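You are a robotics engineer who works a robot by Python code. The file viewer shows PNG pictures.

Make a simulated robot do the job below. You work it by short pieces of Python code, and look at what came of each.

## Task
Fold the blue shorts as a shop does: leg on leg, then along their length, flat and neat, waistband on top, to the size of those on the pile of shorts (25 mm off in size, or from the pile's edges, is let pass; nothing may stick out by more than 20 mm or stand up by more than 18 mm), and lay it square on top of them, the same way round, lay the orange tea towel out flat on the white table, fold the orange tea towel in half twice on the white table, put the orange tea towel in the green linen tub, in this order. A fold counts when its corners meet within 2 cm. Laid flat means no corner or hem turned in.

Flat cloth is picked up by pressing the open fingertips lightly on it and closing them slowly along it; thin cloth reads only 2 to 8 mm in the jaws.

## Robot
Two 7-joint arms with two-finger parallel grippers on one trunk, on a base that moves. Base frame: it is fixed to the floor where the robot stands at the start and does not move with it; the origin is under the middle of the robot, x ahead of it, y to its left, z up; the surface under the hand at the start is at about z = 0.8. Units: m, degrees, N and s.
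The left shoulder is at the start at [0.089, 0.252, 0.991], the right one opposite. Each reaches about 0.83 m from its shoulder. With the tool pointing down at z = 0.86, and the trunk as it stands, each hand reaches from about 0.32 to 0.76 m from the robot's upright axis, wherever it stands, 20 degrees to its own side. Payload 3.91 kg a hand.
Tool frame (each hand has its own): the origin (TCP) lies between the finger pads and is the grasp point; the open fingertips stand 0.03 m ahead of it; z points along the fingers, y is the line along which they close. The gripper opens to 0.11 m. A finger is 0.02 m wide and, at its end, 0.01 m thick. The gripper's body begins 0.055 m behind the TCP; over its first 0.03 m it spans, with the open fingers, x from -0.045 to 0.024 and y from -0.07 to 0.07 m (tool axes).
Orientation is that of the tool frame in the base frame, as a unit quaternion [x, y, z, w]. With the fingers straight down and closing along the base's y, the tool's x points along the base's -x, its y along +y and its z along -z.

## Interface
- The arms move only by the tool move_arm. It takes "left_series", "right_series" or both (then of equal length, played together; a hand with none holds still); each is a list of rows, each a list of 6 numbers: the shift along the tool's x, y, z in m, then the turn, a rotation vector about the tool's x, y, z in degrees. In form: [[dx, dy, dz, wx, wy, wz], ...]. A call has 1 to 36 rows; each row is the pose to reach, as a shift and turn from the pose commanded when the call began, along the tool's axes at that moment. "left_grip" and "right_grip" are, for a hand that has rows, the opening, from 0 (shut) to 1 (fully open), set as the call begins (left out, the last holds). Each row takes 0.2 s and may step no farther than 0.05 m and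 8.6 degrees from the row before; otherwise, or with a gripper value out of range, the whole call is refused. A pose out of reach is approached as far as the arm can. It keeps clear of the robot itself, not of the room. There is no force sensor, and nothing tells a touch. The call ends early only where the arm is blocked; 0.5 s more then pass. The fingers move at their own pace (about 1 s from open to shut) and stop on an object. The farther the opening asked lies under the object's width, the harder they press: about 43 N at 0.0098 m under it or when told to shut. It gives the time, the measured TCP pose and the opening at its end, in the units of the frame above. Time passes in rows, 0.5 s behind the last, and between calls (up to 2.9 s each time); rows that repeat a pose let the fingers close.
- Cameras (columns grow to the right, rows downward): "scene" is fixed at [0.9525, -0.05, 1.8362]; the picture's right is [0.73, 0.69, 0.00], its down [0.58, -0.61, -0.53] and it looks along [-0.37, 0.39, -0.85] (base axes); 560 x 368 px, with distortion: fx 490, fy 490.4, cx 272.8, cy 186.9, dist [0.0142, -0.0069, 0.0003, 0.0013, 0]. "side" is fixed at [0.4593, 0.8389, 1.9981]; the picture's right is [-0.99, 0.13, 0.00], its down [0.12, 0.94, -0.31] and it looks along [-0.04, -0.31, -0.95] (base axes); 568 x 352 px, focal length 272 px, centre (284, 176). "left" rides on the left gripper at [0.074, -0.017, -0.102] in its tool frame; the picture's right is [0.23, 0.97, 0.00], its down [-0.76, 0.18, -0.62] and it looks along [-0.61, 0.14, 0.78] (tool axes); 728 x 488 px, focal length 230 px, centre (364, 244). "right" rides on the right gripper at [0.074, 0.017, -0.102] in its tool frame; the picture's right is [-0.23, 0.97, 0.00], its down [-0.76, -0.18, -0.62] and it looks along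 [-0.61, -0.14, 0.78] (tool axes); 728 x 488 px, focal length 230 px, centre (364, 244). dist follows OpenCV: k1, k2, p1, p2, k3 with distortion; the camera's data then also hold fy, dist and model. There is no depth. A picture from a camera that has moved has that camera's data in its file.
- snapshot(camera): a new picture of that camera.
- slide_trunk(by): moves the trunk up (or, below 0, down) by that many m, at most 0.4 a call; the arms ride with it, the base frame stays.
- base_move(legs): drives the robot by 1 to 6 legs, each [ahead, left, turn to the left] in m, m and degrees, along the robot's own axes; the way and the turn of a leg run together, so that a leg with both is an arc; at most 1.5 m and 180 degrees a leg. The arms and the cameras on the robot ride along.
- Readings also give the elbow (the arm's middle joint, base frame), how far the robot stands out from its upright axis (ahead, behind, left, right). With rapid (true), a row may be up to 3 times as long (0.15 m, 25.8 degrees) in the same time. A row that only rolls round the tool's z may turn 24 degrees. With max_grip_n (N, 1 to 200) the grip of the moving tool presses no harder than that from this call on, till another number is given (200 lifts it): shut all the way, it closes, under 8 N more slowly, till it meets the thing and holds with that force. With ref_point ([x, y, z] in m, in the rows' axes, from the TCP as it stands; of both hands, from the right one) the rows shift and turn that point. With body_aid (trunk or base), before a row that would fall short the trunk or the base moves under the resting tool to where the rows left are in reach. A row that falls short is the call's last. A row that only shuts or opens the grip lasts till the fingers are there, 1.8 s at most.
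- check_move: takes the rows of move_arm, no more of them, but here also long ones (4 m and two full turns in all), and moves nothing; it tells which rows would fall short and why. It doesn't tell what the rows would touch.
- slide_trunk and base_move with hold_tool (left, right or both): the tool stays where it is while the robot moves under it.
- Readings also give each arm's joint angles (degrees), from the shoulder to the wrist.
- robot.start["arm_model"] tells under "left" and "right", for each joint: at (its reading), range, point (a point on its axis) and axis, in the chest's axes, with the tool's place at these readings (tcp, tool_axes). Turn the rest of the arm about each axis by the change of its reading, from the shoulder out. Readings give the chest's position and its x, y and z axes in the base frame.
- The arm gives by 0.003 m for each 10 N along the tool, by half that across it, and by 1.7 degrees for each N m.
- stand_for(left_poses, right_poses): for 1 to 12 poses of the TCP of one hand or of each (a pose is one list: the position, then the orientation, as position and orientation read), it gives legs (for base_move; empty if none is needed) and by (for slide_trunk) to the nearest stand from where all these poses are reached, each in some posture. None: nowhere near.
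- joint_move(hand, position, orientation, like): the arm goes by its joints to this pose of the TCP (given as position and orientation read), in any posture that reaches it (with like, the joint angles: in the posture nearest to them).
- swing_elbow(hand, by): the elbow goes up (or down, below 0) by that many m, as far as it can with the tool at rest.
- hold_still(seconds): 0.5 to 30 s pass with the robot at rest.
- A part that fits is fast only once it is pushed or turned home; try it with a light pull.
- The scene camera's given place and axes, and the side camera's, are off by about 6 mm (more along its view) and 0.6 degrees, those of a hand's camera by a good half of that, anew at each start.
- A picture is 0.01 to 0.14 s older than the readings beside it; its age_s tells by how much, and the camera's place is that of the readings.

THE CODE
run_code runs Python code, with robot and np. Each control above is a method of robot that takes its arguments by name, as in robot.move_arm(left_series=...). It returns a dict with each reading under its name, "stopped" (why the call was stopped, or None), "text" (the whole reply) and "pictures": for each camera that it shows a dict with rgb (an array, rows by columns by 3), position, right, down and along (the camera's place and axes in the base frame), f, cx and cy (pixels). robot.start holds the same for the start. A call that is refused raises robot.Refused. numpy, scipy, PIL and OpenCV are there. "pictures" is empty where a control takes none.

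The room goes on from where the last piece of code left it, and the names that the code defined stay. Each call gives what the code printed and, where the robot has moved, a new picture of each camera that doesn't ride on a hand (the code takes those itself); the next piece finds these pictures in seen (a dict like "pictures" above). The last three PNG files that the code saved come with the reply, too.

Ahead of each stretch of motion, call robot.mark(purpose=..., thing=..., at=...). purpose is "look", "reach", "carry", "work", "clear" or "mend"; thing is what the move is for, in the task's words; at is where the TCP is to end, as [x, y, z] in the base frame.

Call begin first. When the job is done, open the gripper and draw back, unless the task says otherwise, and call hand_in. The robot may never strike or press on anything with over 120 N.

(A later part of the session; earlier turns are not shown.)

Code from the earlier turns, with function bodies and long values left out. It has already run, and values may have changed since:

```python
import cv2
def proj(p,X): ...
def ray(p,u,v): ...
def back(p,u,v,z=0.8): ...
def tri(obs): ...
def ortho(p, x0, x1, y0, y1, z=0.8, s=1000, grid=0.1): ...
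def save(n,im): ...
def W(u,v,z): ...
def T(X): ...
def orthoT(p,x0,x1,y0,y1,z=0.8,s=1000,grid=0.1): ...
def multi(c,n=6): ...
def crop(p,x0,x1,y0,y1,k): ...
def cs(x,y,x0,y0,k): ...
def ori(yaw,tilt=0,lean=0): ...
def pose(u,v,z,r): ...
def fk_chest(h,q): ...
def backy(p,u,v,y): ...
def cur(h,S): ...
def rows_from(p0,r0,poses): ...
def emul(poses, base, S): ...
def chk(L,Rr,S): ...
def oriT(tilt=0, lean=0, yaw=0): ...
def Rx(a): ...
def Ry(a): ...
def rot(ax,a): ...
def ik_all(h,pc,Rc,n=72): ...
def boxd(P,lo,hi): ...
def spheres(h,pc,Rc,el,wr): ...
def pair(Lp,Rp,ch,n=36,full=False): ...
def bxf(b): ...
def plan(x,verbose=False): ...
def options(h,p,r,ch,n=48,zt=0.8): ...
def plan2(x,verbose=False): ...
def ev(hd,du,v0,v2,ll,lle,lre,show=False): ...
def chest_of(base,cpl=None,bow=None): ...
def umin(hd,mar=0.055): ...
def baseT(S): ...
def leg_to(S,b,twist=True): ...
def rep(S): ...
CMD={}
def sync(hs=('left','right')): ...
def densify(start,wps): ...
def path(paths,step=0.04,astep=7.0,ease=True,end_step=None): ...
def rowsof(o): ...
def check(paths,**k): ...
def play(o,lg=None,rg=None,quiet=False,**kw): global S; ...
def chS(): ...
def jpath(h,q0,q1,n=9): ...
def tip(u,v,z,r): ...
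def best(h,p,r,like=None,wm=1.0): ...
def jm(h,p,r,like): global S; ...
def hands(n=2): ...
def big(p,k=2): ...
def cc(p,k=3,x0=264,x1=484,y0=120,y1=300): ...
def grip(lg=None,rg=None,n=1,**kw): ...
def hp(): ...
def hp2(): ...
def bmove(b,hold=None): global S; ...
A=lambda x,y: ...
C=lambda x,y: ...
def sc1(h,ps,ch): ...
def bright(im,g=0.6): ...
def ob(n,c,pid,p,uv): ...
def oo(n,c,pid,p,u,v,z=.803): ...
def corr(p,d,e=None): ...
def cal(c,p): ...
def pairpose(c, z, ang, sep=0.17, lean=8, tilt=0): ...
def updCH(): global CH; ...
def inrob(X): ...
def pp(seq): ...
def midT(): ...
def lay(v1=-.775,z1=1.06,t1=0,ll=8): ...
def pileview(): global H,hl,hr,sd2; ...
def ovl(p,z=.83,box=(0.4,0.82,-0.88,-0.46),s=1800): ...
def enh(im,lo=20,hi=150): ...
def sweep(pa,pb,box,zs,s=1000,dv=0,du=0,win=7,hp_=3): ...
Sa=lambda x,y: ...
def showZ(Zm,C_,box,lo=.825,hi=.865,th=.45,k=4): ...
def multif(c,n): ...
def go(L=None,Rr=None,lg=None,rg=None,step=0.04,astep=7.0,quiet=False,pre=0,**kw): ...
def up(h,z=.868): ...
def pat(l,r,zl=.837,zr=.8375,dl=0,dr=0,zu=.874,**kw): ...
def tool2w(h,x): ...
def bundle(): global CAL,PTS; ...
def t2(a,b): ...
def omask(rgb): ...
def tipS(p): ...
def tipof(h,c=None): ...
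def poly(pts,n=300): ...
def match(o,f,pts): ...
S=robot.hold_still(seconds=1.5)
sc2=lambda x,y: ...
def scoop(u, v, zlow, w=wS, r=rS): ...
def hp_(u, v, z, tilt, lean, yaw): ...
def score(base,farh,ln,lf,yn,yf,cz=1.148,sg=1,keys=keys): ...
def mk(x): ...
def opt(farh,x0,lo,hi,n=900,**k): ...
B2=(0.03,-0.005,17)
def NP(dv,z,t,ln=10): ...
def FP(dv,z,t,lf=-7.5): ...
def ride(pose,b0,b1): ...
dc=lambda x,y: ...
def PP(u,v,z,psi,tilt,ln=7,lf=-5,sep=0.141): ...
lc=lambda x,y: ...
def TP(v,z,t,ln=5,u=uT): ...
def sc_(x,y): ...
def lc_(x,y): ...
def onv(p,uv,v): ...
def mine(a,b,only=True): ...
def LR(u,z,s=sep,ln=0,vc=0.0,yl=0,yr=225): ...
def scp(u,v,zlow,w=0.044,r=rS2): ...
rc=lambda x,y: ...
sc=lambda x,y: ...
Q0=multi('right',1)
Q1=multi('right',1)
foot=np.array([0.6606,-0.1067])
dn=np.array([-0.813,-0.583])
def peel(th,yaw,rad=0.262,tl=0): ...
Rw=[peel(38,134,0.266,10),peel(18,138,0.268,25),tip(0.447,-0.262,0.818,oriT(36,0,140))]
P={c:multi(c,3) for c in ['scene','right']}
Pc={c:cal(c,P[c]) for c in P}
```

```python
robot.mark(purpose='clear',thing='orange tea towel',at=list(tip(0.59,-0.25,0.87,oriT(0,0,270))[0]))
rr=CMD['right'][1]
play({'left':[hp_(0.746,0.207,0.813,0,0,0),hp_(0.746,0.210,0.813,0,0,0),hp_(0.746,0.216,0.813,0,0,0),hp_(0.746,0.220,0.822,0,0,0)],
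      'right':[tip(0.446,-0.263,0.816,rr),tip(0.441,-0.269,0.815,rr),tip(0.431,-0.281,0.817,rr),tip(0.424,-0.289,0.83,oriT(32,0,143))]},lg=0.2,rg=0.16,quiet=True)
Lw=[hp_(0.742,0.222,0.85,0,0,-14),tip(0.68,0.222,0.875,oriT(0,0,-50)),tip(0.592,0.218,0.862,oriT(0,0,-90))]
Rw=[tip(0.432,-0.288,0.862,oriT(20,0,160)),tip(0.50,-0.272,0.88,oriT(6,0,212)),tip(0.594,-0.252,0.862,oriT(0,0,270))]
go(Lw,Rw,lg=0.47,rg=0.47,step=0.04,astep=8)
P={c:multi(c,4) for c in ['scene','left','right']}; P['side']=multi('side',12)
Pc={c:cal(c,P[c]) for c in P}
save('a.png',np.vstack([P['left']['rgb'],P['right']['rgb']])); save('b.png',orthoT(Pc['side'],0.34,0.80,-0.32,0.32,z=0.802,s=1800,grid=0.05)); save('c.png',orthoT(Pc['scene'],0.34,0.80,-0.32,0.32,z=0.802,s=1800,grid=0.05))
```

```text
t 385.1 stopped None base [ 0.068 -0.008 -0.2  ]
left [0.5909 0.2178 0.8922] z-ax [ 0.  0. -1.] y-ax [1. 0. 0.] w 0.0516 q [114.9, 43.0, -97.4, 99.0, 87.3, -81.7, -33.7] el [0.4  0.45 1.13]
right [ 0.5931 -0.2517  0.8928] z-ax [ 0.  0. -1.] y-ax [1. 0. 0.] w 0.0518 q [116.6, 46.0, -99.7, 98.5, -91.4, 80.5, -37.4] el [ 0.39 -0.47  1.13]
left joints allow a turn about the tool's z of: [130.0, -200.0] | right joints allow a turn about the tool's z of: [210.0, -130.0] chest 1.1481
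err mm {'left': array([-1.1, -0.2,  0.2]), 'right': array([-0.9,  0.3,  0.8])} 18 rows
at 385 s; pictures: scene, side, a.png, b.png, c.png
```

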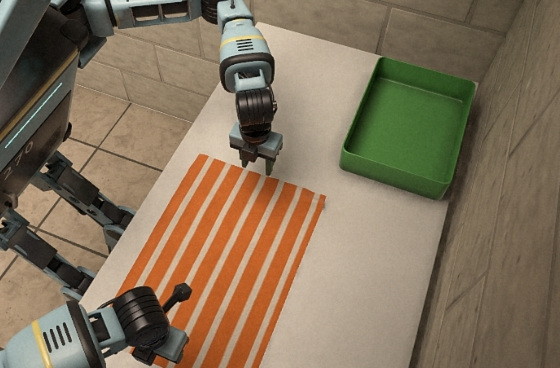

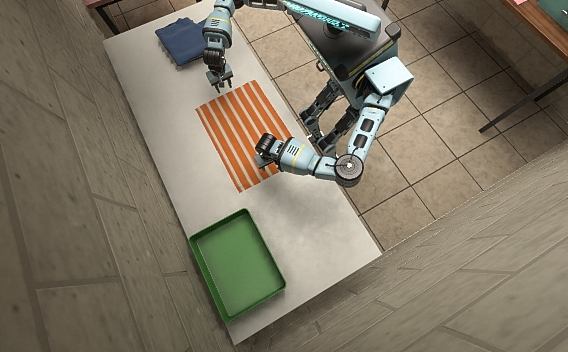

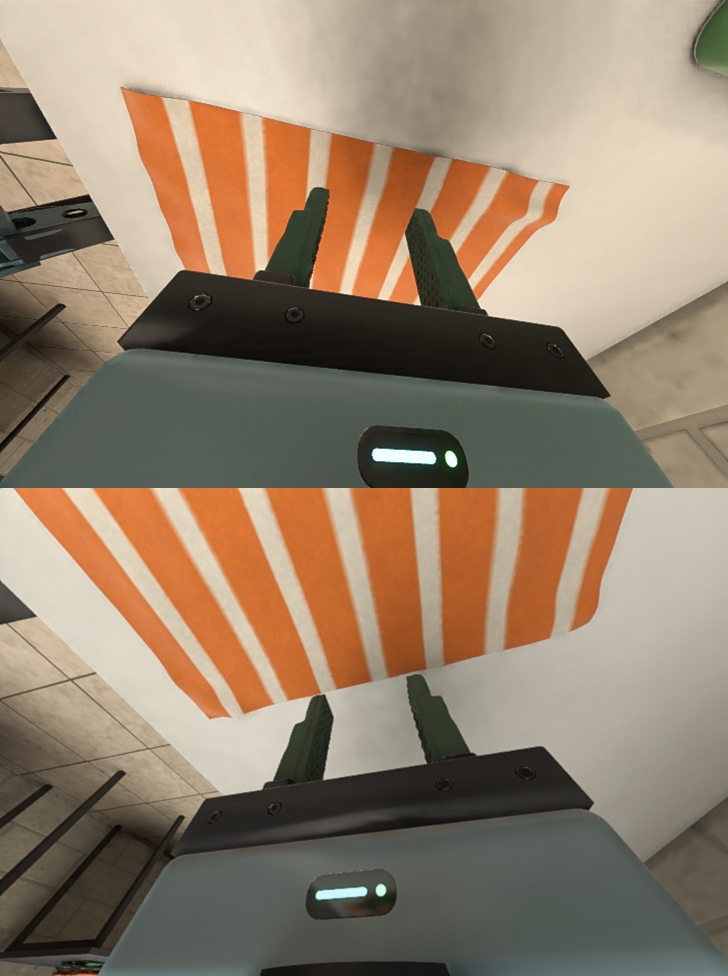

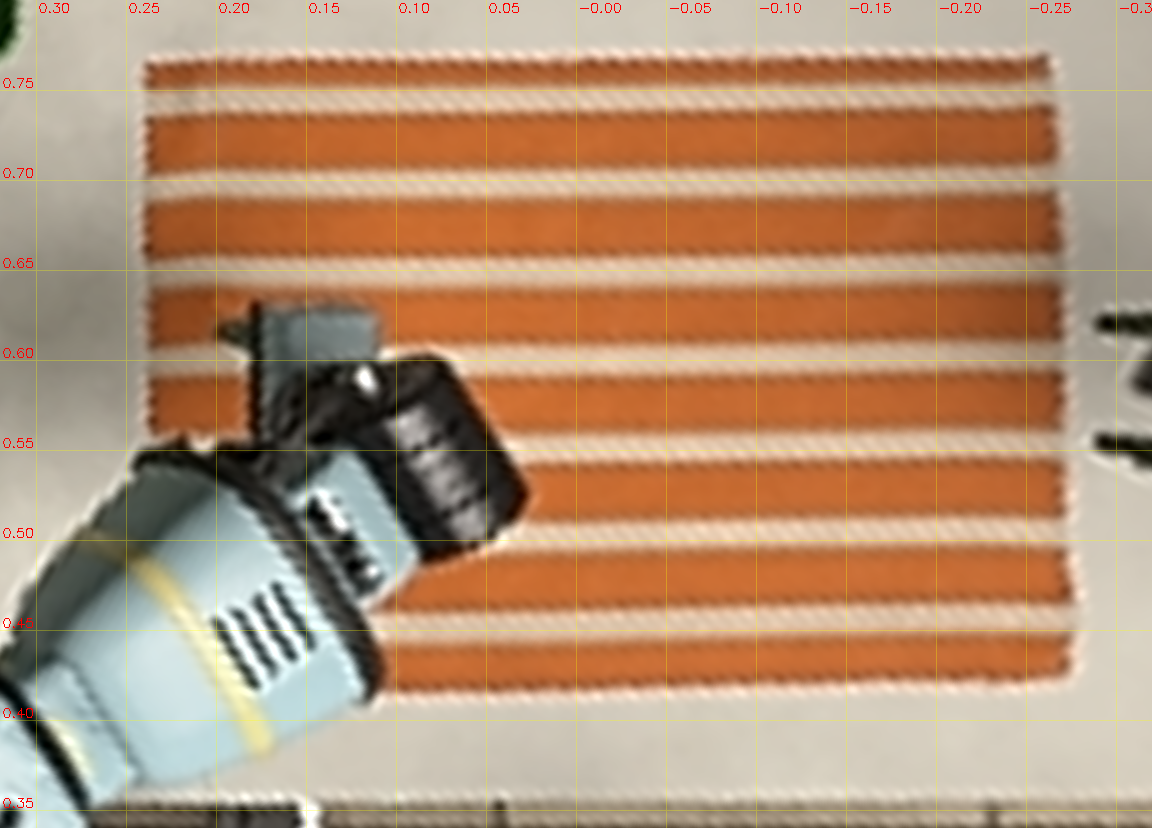

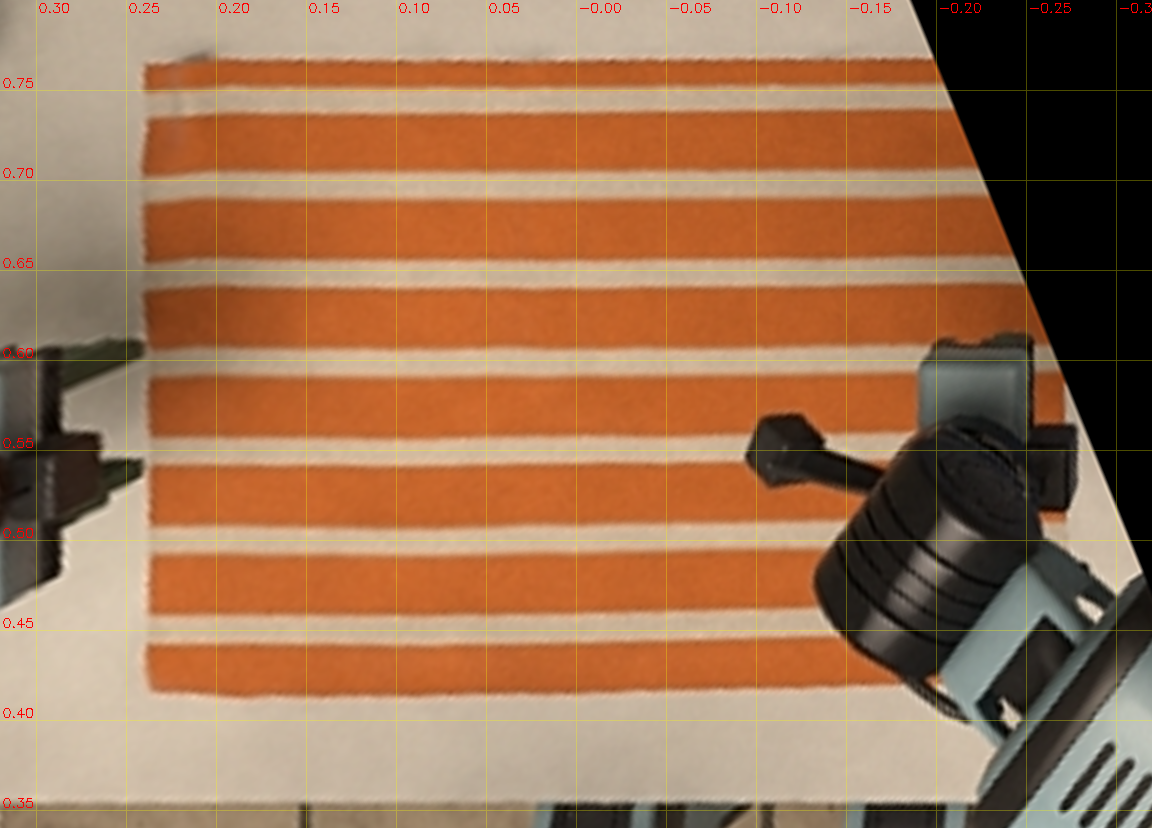

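```python
save('a.png',np.hstack([orthoT(Pc['left'],0.39,0.79,0.14,0.28,z=0.802,s=3000,grid=0.02),orthoT(Pc['right'],0.39,0.79,-0.31,-0.17,z=0.802,s=3000,grid=0.02)]))
def prof(p,v,z=0.802):
    us=np.arange(0.38,0.80,0.0005); uv=proj(p,np.array([W(u,v,z) for u in us])).astype(np.float32)
    c=cv2.remap(p['rgb'].astype(np.float32),uv[None,:,0],uv[None,:,1],cv2.INTER_LINEAR)[0]
    o=(c[:,0]-c[:,2])/(c[:,0]+c[:,2]+1); m=o>0.36
    return us[1:][m[1:]!=m[:-1]].round(4)
for h,v in [('left',0.225),('left',0.19),('right',-0.25),('right',-0.22),('scene',0.19),('scene',0.0)]:
    e=prof(Pc[h],v); print(h,v,e,'mid',((e[0]+e[-1])/2).round(4),'w',(e[-1]-e[0]).round(4))
```

```text
left 0.225 [0.418  0.4435 0.4605 0.4935 0.5095 0.543  0.558  0.5915 0.6065 0.6395 0.6545 0.6875 0.704  0.738  0.754  0.7685] mid 0.5932 w 0.3505
left 0.19 [0.4145 0.4445 0.461  0.494  0.51   0.543  0.562  0.592  0.607  0.6415 0.6595 0.688  0.703  0.734  0.75   0.7635] mid 0.589 w 0.349
right -0.25 [0.425  0.449  0.466  0.497  0.5135 0.5465 0.562  0.5945 0.6105 0.6435 0.6595 0.692  0.708  0.743  0.7575 0.772 ] mid 0.5985 w 0.347
right -0.22 [0.422  0.449  0.4665 0.498  0.5145 0.547  0.5625 0.595  0.611  0.6435 0.659  0.692  0.7075 0.74   0.755  0.768 ] mid 0.595 w 0.346
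scene 0.19 [0.4135 0.4425 0.459  0.4925 0.509  0.542  0.5575 0.592  0.6075 0.6415 0.6565 0.69   0.7055 0.7375 0.753  0.767 ] mid 0.5902 w 0.3535
scene 0.0 [0.4155 0.443  0.46   0.493  0.509  0.543  0.5585 0.5915 0.607  0.64   0.656  0.6895 0.7055 0.738  0.752  0.766 ] mid 0.5908 w 0.3505
at 385 s; pictures: a.png
```

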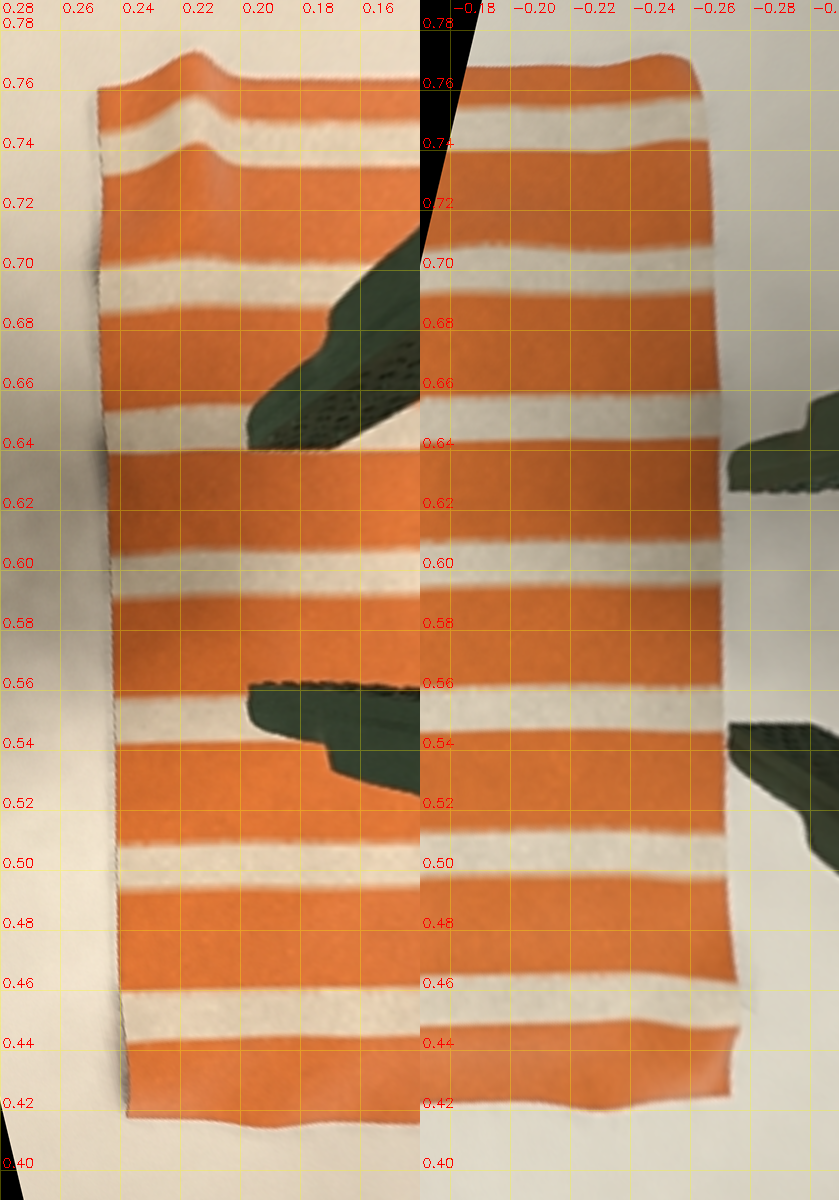

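```python
rF=oriT(0,0,-90)
gl=(0.5908,0.226); gr=(0.5945,-0.253)
robot.mark(purpose='reach',thing='orange tea towel',at=list(tip(*gr,0.80,rF)[0]))
go([tip(*gl,0.818,rF),tip(*gl,0.7995,rF)],[tip(*gr,0.818,rF),tip(*gr,0.7997,rF)],step=0.022)
P0={c:multi(c,1) for c in ['left','right']}
grip(0.2,0.2,3,max_grip_n=25)
P1={c:multi(c,1) for c in ['left','right']}
grip(0.0,0.0,1,max_grip_n=25); rep(S)
P2={c:multi(c,2) for c in ['left','right','scene','side']}
save('a.png',np.vstack([np.hstack([crop(p[c],290,450,130,270,3) for p in (P0,P1,P2)]) for c in ('left','right')]))
save('b.png',orthoT(cal('side',P2['side']),0.34,0.80,-0.32,0.32,z=0.802,s=1800,grid=0.05)); save('c.png',orthoT(cal('scene',P2['scene']),0.34,0.80,-0.32,0.32,z=0.802,s=1800,grid=0.05))
print(B2)
```

```text
t 386.2 stopped None base [ 0.068 -0.008 -0.2  ]
left [0.5901 0.2253 0.8319] z-ax [ 0.  0. -1.] y-ax [1. 0. 0.] w 0.0515 q [109.7, 42.4, -100.8, 96.1, 83.0, -75.3, -34.7] el [0.4  0.45 1.1 ]
right [ 0.5942 -0.2527  0.8329] z-ax [ 0.  0. -1.] y-ax [ 1. -0.  0.] w 0.0518 q [111.3, 44.3, -102.7, 95.3, -95.5, 74.0, -37.8] el [ 0.39 -0.47  1.11]
left joints allow a turn about the tool's z of: [130.0, -210.0] | right joints allow a turn about the tool's z of: [210.0, -130.0] chest 1.1488
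err mm {'left': array([-0.7, -0.7,  2.4]), 'right': array([-0.3,  0.3,  3.2])} 4 rows
t 393.7 stopped None base [ 0.068 -0.007 -0.2  ]
left [0.5903 0.2254 0.8318] z-ax [ 0.01 -0.   -1.  ] y-ax [ 1.   -0.    0.01] w 0.0025 q [109.6, 42.6, -100.6, 96.3, 82.9, -75.1, -35.1] el [0.4  0.45 1.1 ]
right [ 0.5942 -0.2523  0.8329] z-ax [ 0. -0. -1.] y-ax [1. 0. 0.] w 0.0026 q [111.3, 44.2, -102.7, 95.4, -95.7, 74.2, -37.9] el [ 0.39 -0.47  1.11]
left joints allow a turn about the tool's z of: [130.0, -210.0] | right joints allow a turn about the tool's z of: [210.0, -130.0] chest 1.1486
(0.03, -0.005, 17)
at 394 s; pictures: scene, side, a.png, b.png, c.png
```

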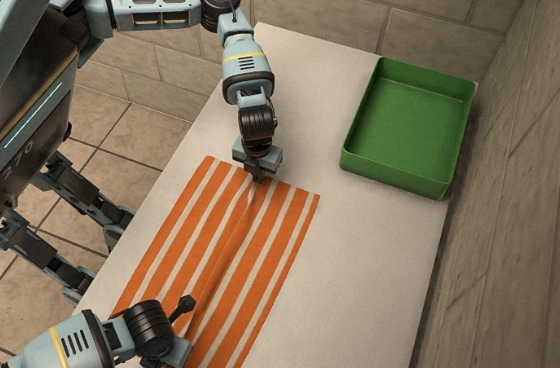

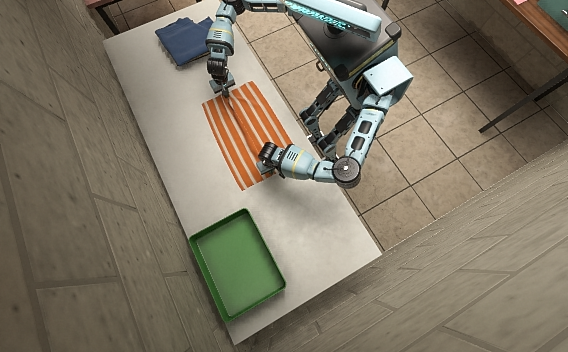

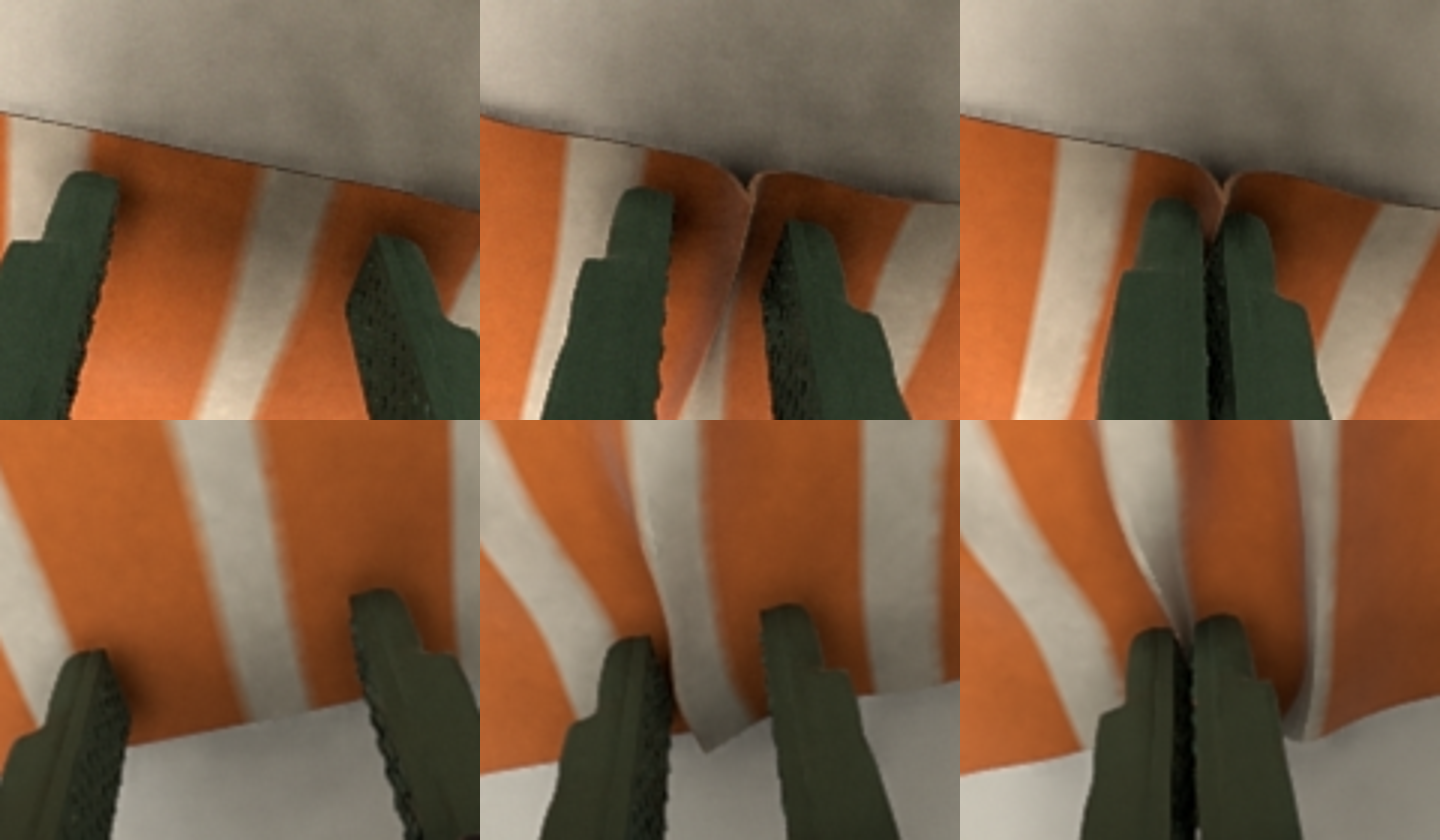

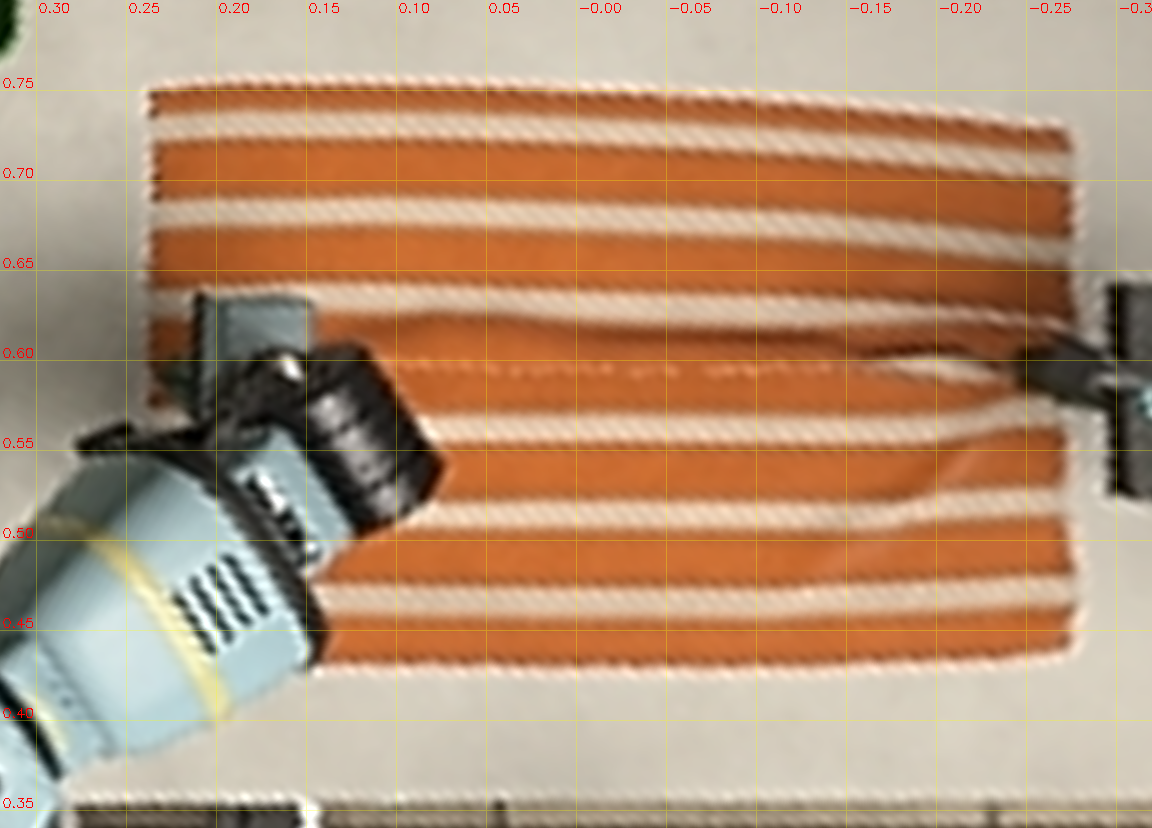

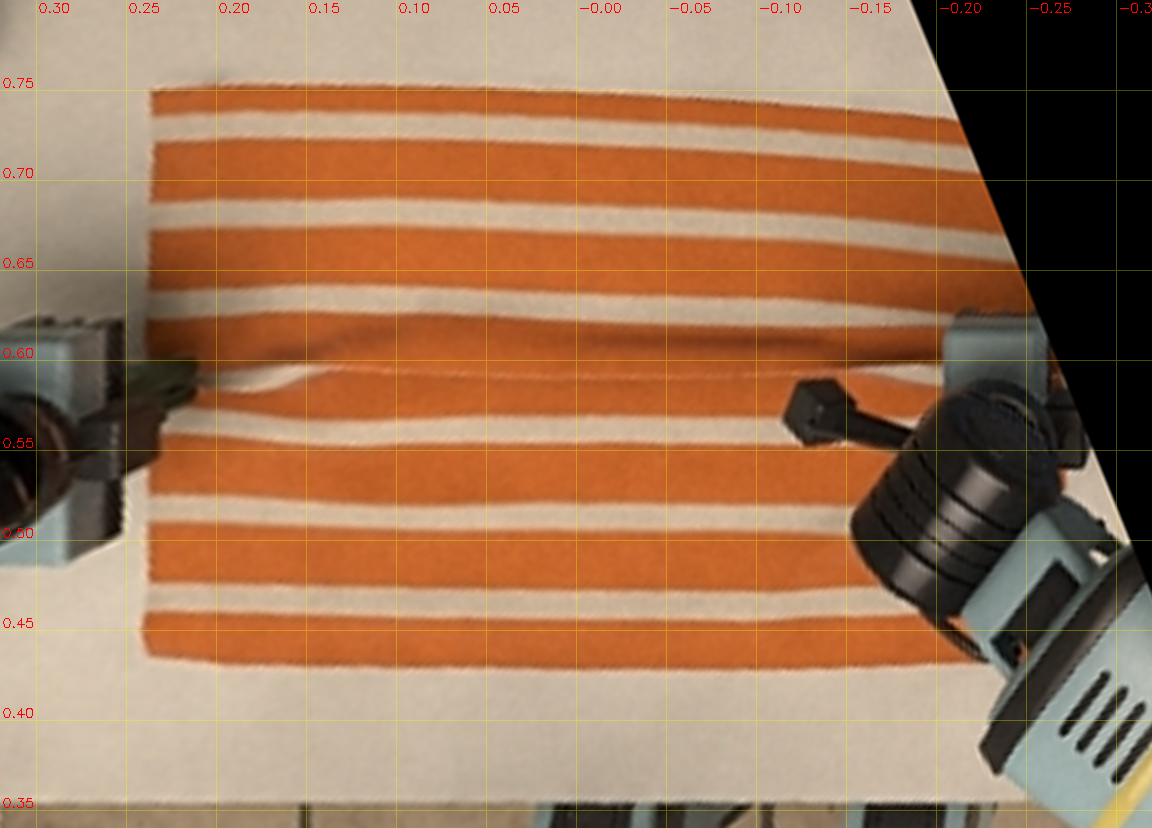

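```python
hs=0.2402
def F1(u,z,t,vc,du=0): return tip(u-du,vc+hs,z,oriT(t,0,-90)),tip(u+du,vc-hs,z,oriT(t,0,-90))
way=[F1(0.588,0.84,1,-0.0135,0.002),F1(0.555,0.92,8,-0.011,0.001),F1(0.46,0.99,18,-0.006),F1(0.355,1.005,28,-0.002),F1(0.325,0.965,30,0)]
way2=[F1(0.325,0.90,30,0),F1(0.36,0.848,30,0),F1(0.44,0.828,30,0),F1(0.565,0.82,28,0)]
print([round(float(pair(a,b,chS())),3) for a,b in way+way2])
robot.mark(purpose='work',thing='orange tea towel',at=list(way2[-1][1][0]))
go([a for a,b in way],[b for a,b in way],step=0.027)
P={c:multi(c,2) for c in ['scene','left','right','side']}
Pc={c:cal(c,P[c]) for c in P}
save('a.png',crop(P['scene'],0,260,80,368,4)); save('b.png',np.vstack([P['left']['rgb'],P['right']['rgb']]))
```

```text
[0.123, 0.098, 0.072, 0.05, 0.031, 0.033, 0.065, 0.095, 0.083]
t 397.4 stopped None base [ 0.068 -0.008 -0.2  ]
left [0.3393 0.24   0.9914] z-ax [-0.5  -0.   -0.87] y-ax [ 0.87 -0.   -0.5 ] w 0.0025 q [123.0, 61.3, -94.5, 134.9, 121.9, -97.0, -15.2] el [0.32 0.53 1.16]
right [ 0.3399 -0.2401  0.992 ] z-ax [-0.5   0.   -0.87] y-ax [ 0.87  0.   -0.5 ] w 0.0025 q [125.3, 59.8, -97.0, 134.7, -57.4, 95.2, -14.8] el [ 0.32 -0.53  1.17]
left joints allow a turn about the tool's z of: [160.0, -200.0] | right joints allow a turn about the tool's z of: [200.0, -160.0] chest 1.1509
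err mm {'left': array([-0.7, -0.2,  0.4]), 'right': array([-0.1,  0.1,  1. ])} 16 rows
at 398 s; pictures: scene, side, a.png, b.png
```

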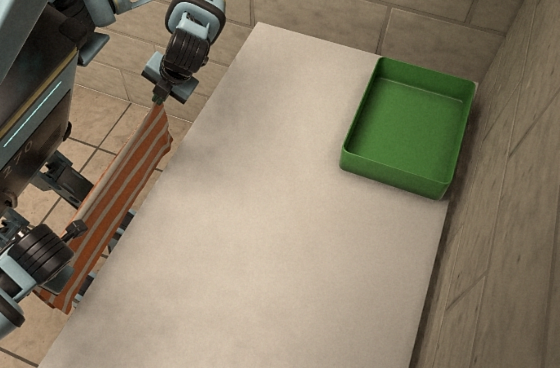

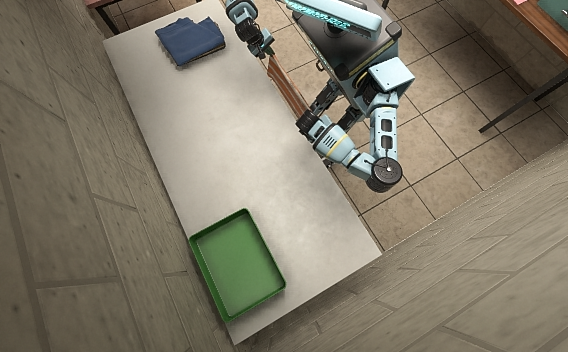

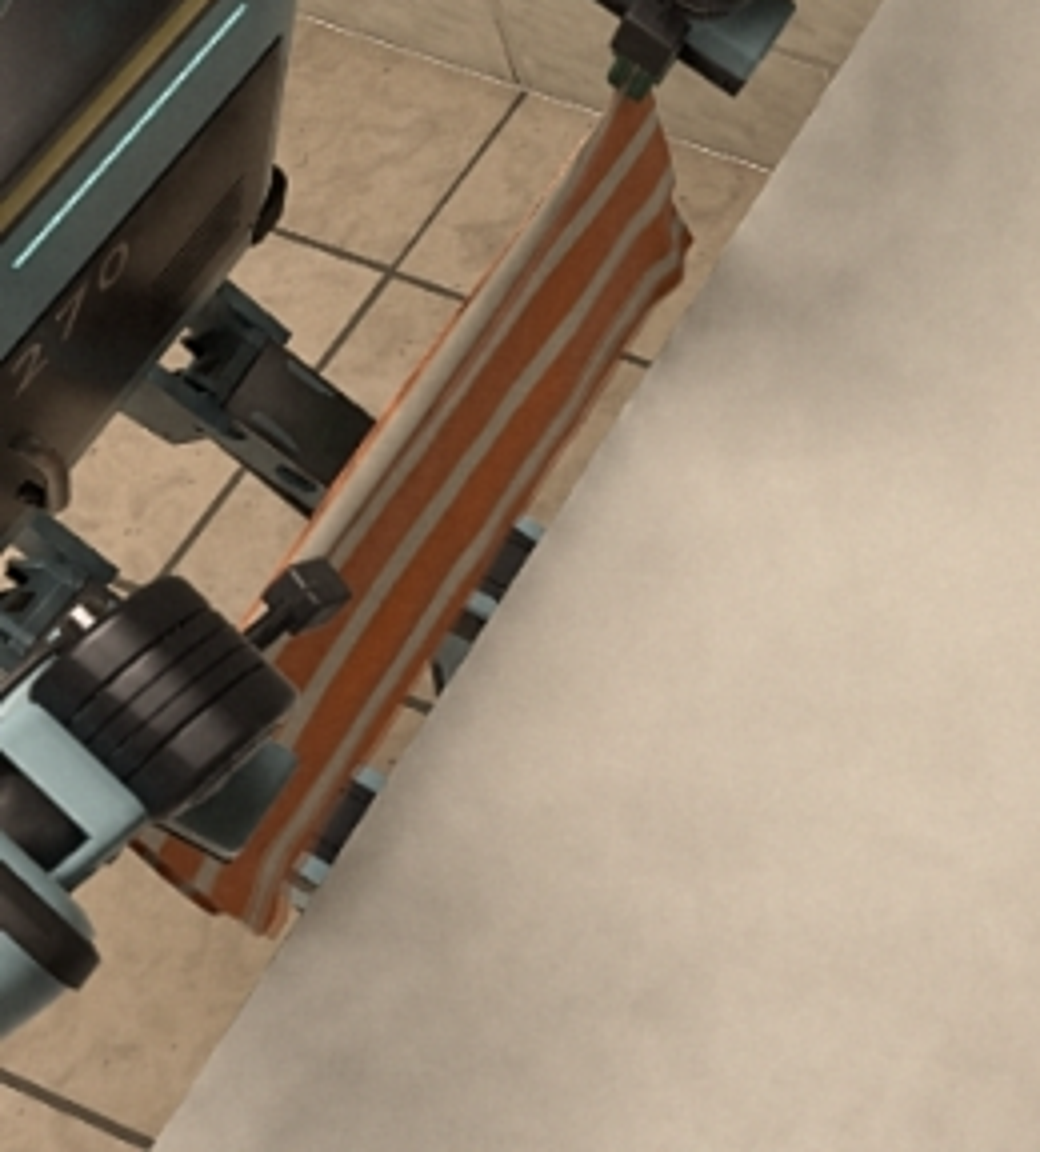

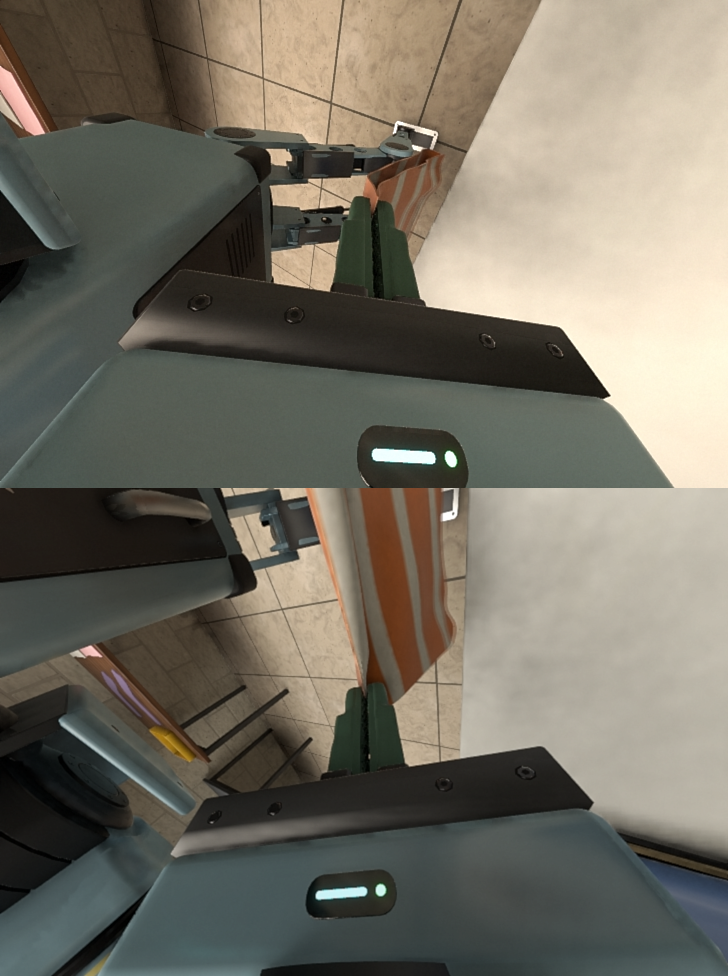

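```python
P={c:multi(c,6) for c in ['scene','left','right']}
Pc={c:cal(c,P[c]) for c in P}
save('a.png',np.hstack([crop(P['left'],350,470,130,250,6),crop(P['right'],360,480,100,220,6)])); save('b.png',np.hstack([crop(P['scene'],20,100,260,340,9),crop(P['scene'],125,205,95,175,9)]))
```

```text
at 399 s; pictures: a.png, b.png
```

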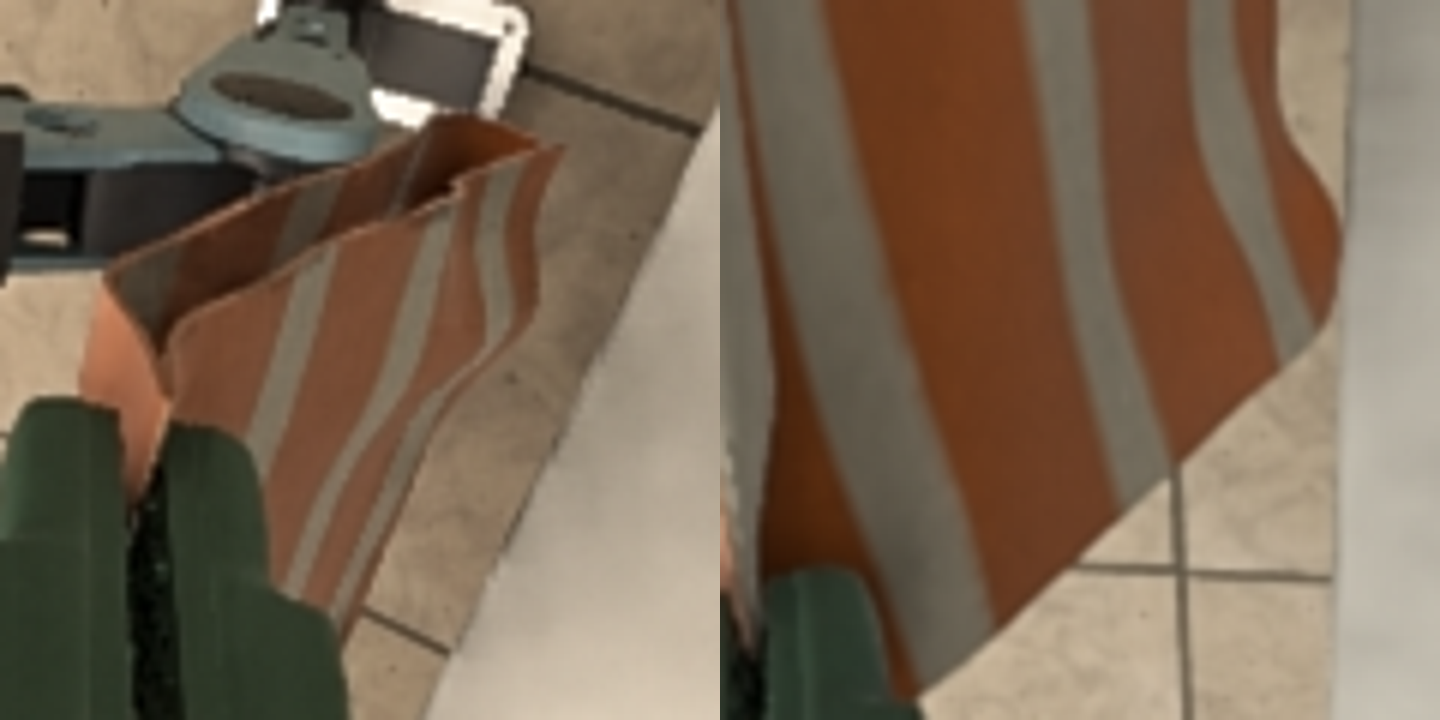

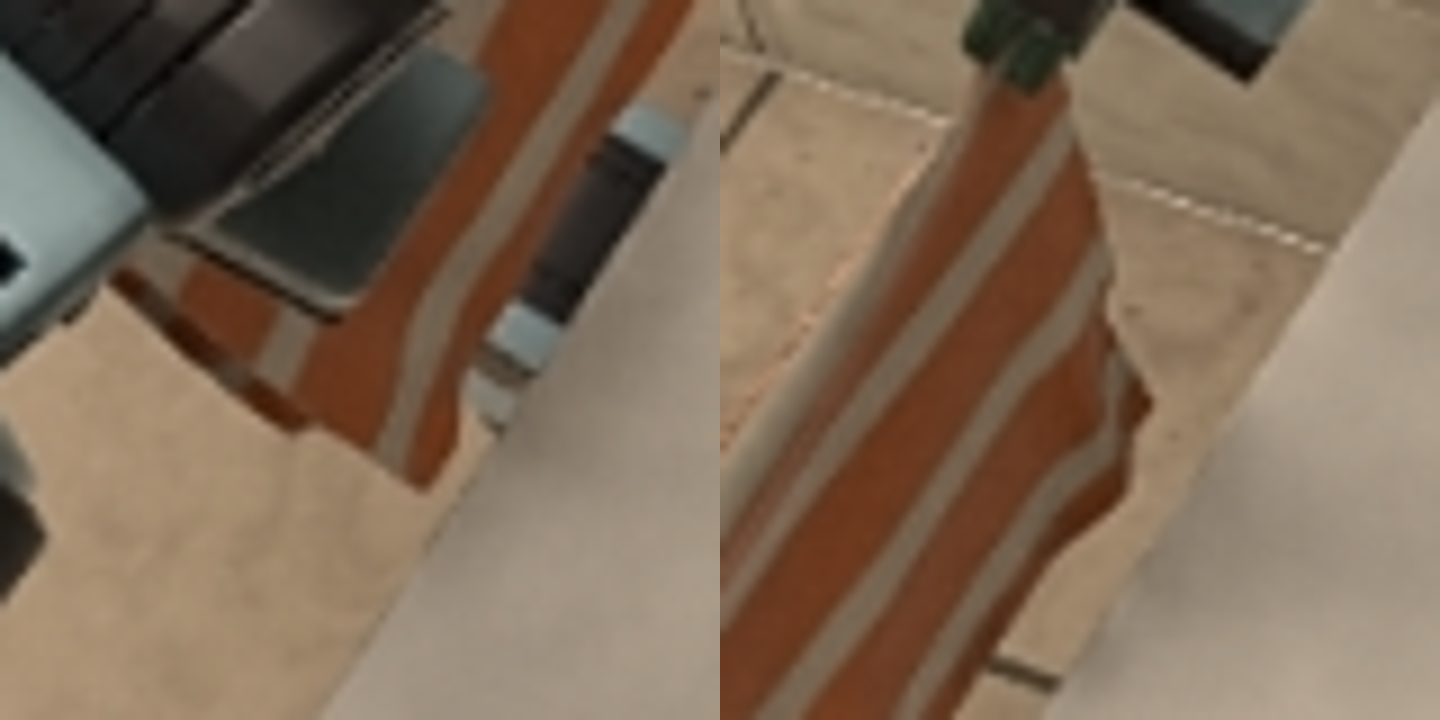

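```python
way2=[F1(0.322,0.895,30,0),F1(0.358,0.846,30,0),F1(0.44,0.827,30,0),F1(0.566,0.819,30,0)]
go([a for a,b in way2],[b for a,b in way2],step=0.026)
P={c:multi(c,4) for c in ['scene','left','right']}; P['side']=multi('side',8)
Pc={c:cal(c,P[c]) for c in P}
save('a.png',np.vstack([P['left']['rgb'],P['right']['rgb']])); save('b.png',np.vstack([orthoT(Pc[c],0.34,0.64,-0.32,0.32,z=0.803,s=2000,grid=0.05) for c in ('scene','side')]))
```

```text
t 402.5 stopped None base [ 0.068 -0.007 -0.2  ]
left [0.5808 0.2399 0.8455] z-ax [-0.5  -0.   -0.87] y-ax [ 0.87 -0.   -0.5 ] w 0.0025 q [108.8, 32.4, -100.5, 70.4, 107.1, -97.8, -52.6] el [0.43 0.4  1.1 ]
right [ 0.5803 -0.2393  0.8463] z-ax [-0.5   0.   -0.87] y-ax [ 0.87  0.   -0.5 ] w 0.0025 q [110.0, 31.5, -102.4, 70.6, -71.3, 96.5, -52.1] el [ 0.43 -0.4   1.1 ]
left joints allow a turn about the tool's z of: [120.0, -240.0] | right joints allow a turn about the tool's z of: [230.0, -120.0] chest 1.1492
err mm {'left': array([-0.2, -0.3,  0.5]), 'right': array([-0.7,  0.9,  1.3])} 15 rows
at 403 s; pictures: scene, side, a.png, b.png
```

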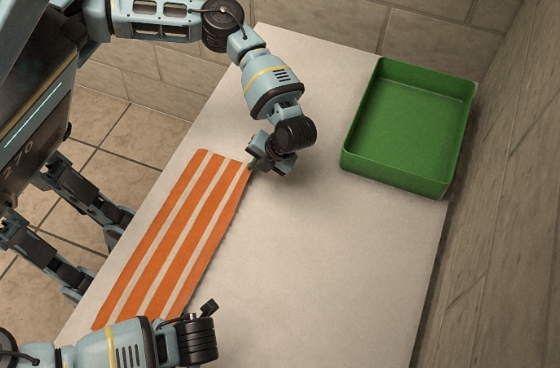

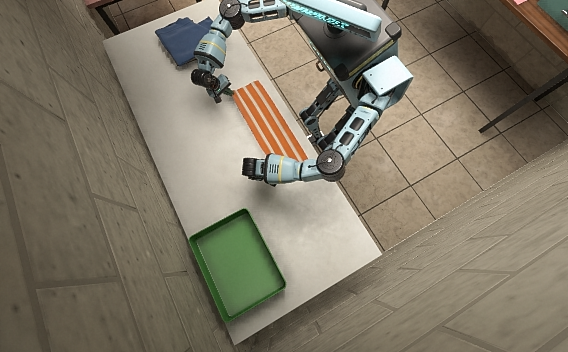

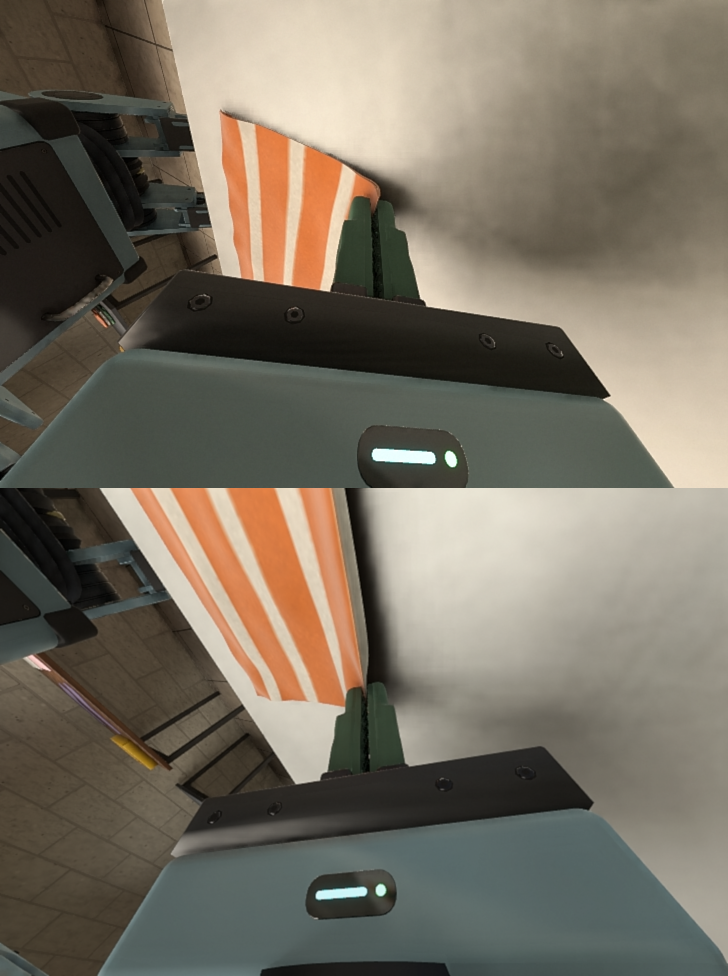

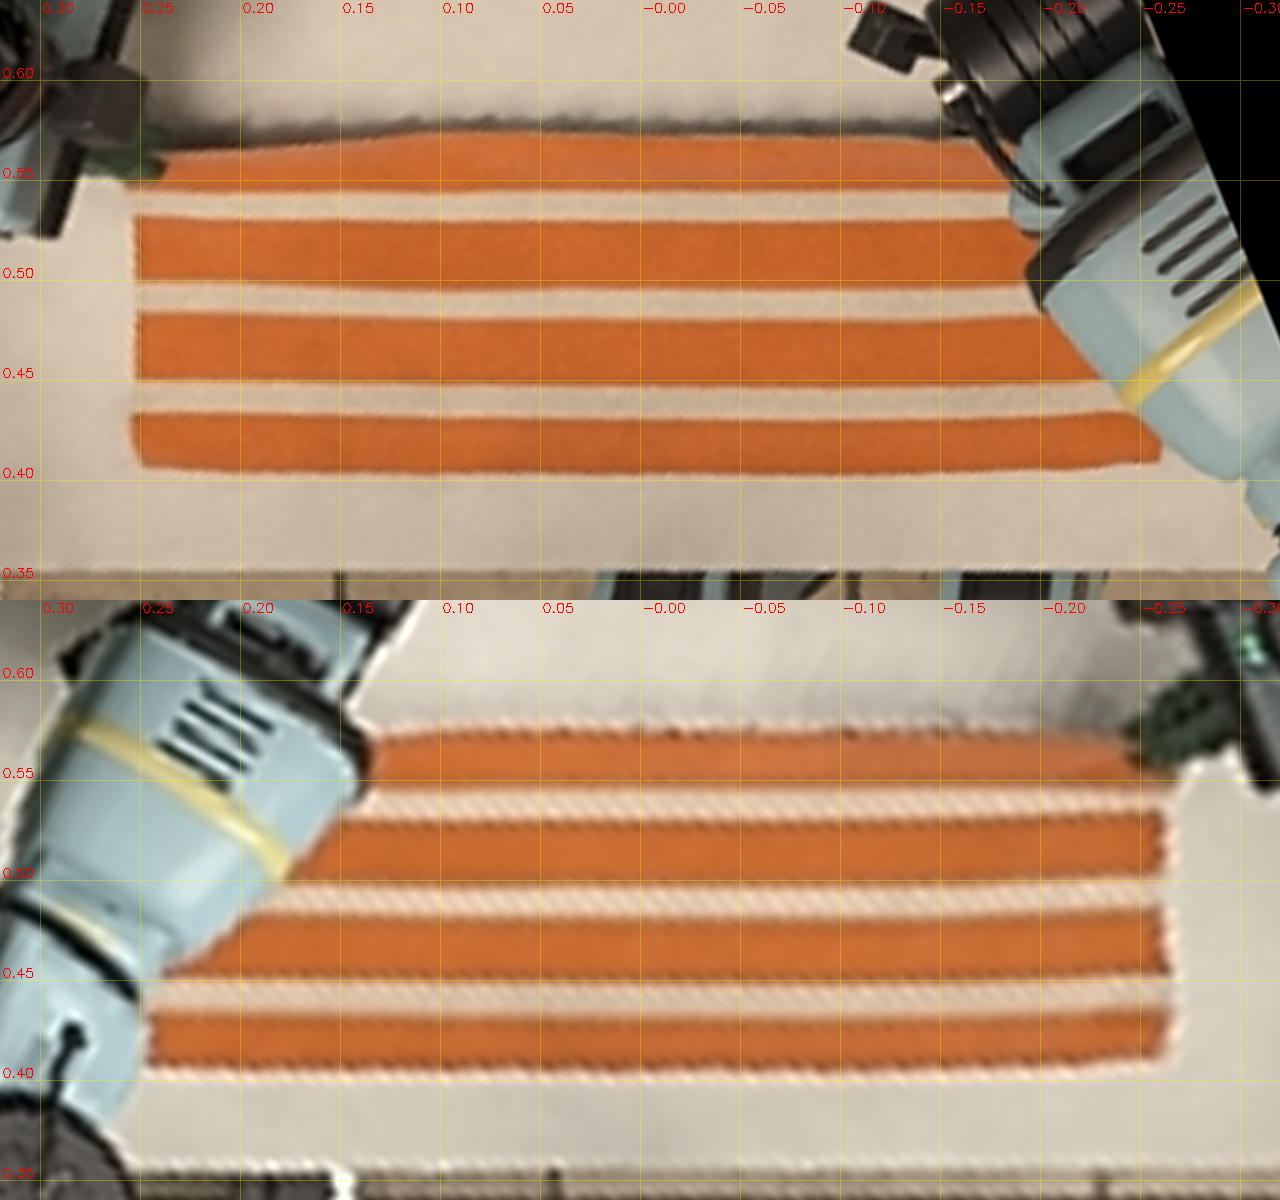

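```python
pl=multi('left',10); pr=multi('right',10)
save('a.png',crop(pl,205,395,95,215,7)); save('b.png',crop(pr,215,375,130,235,8))
```

```text
at 403 s; pictures: a.png, b.png
```

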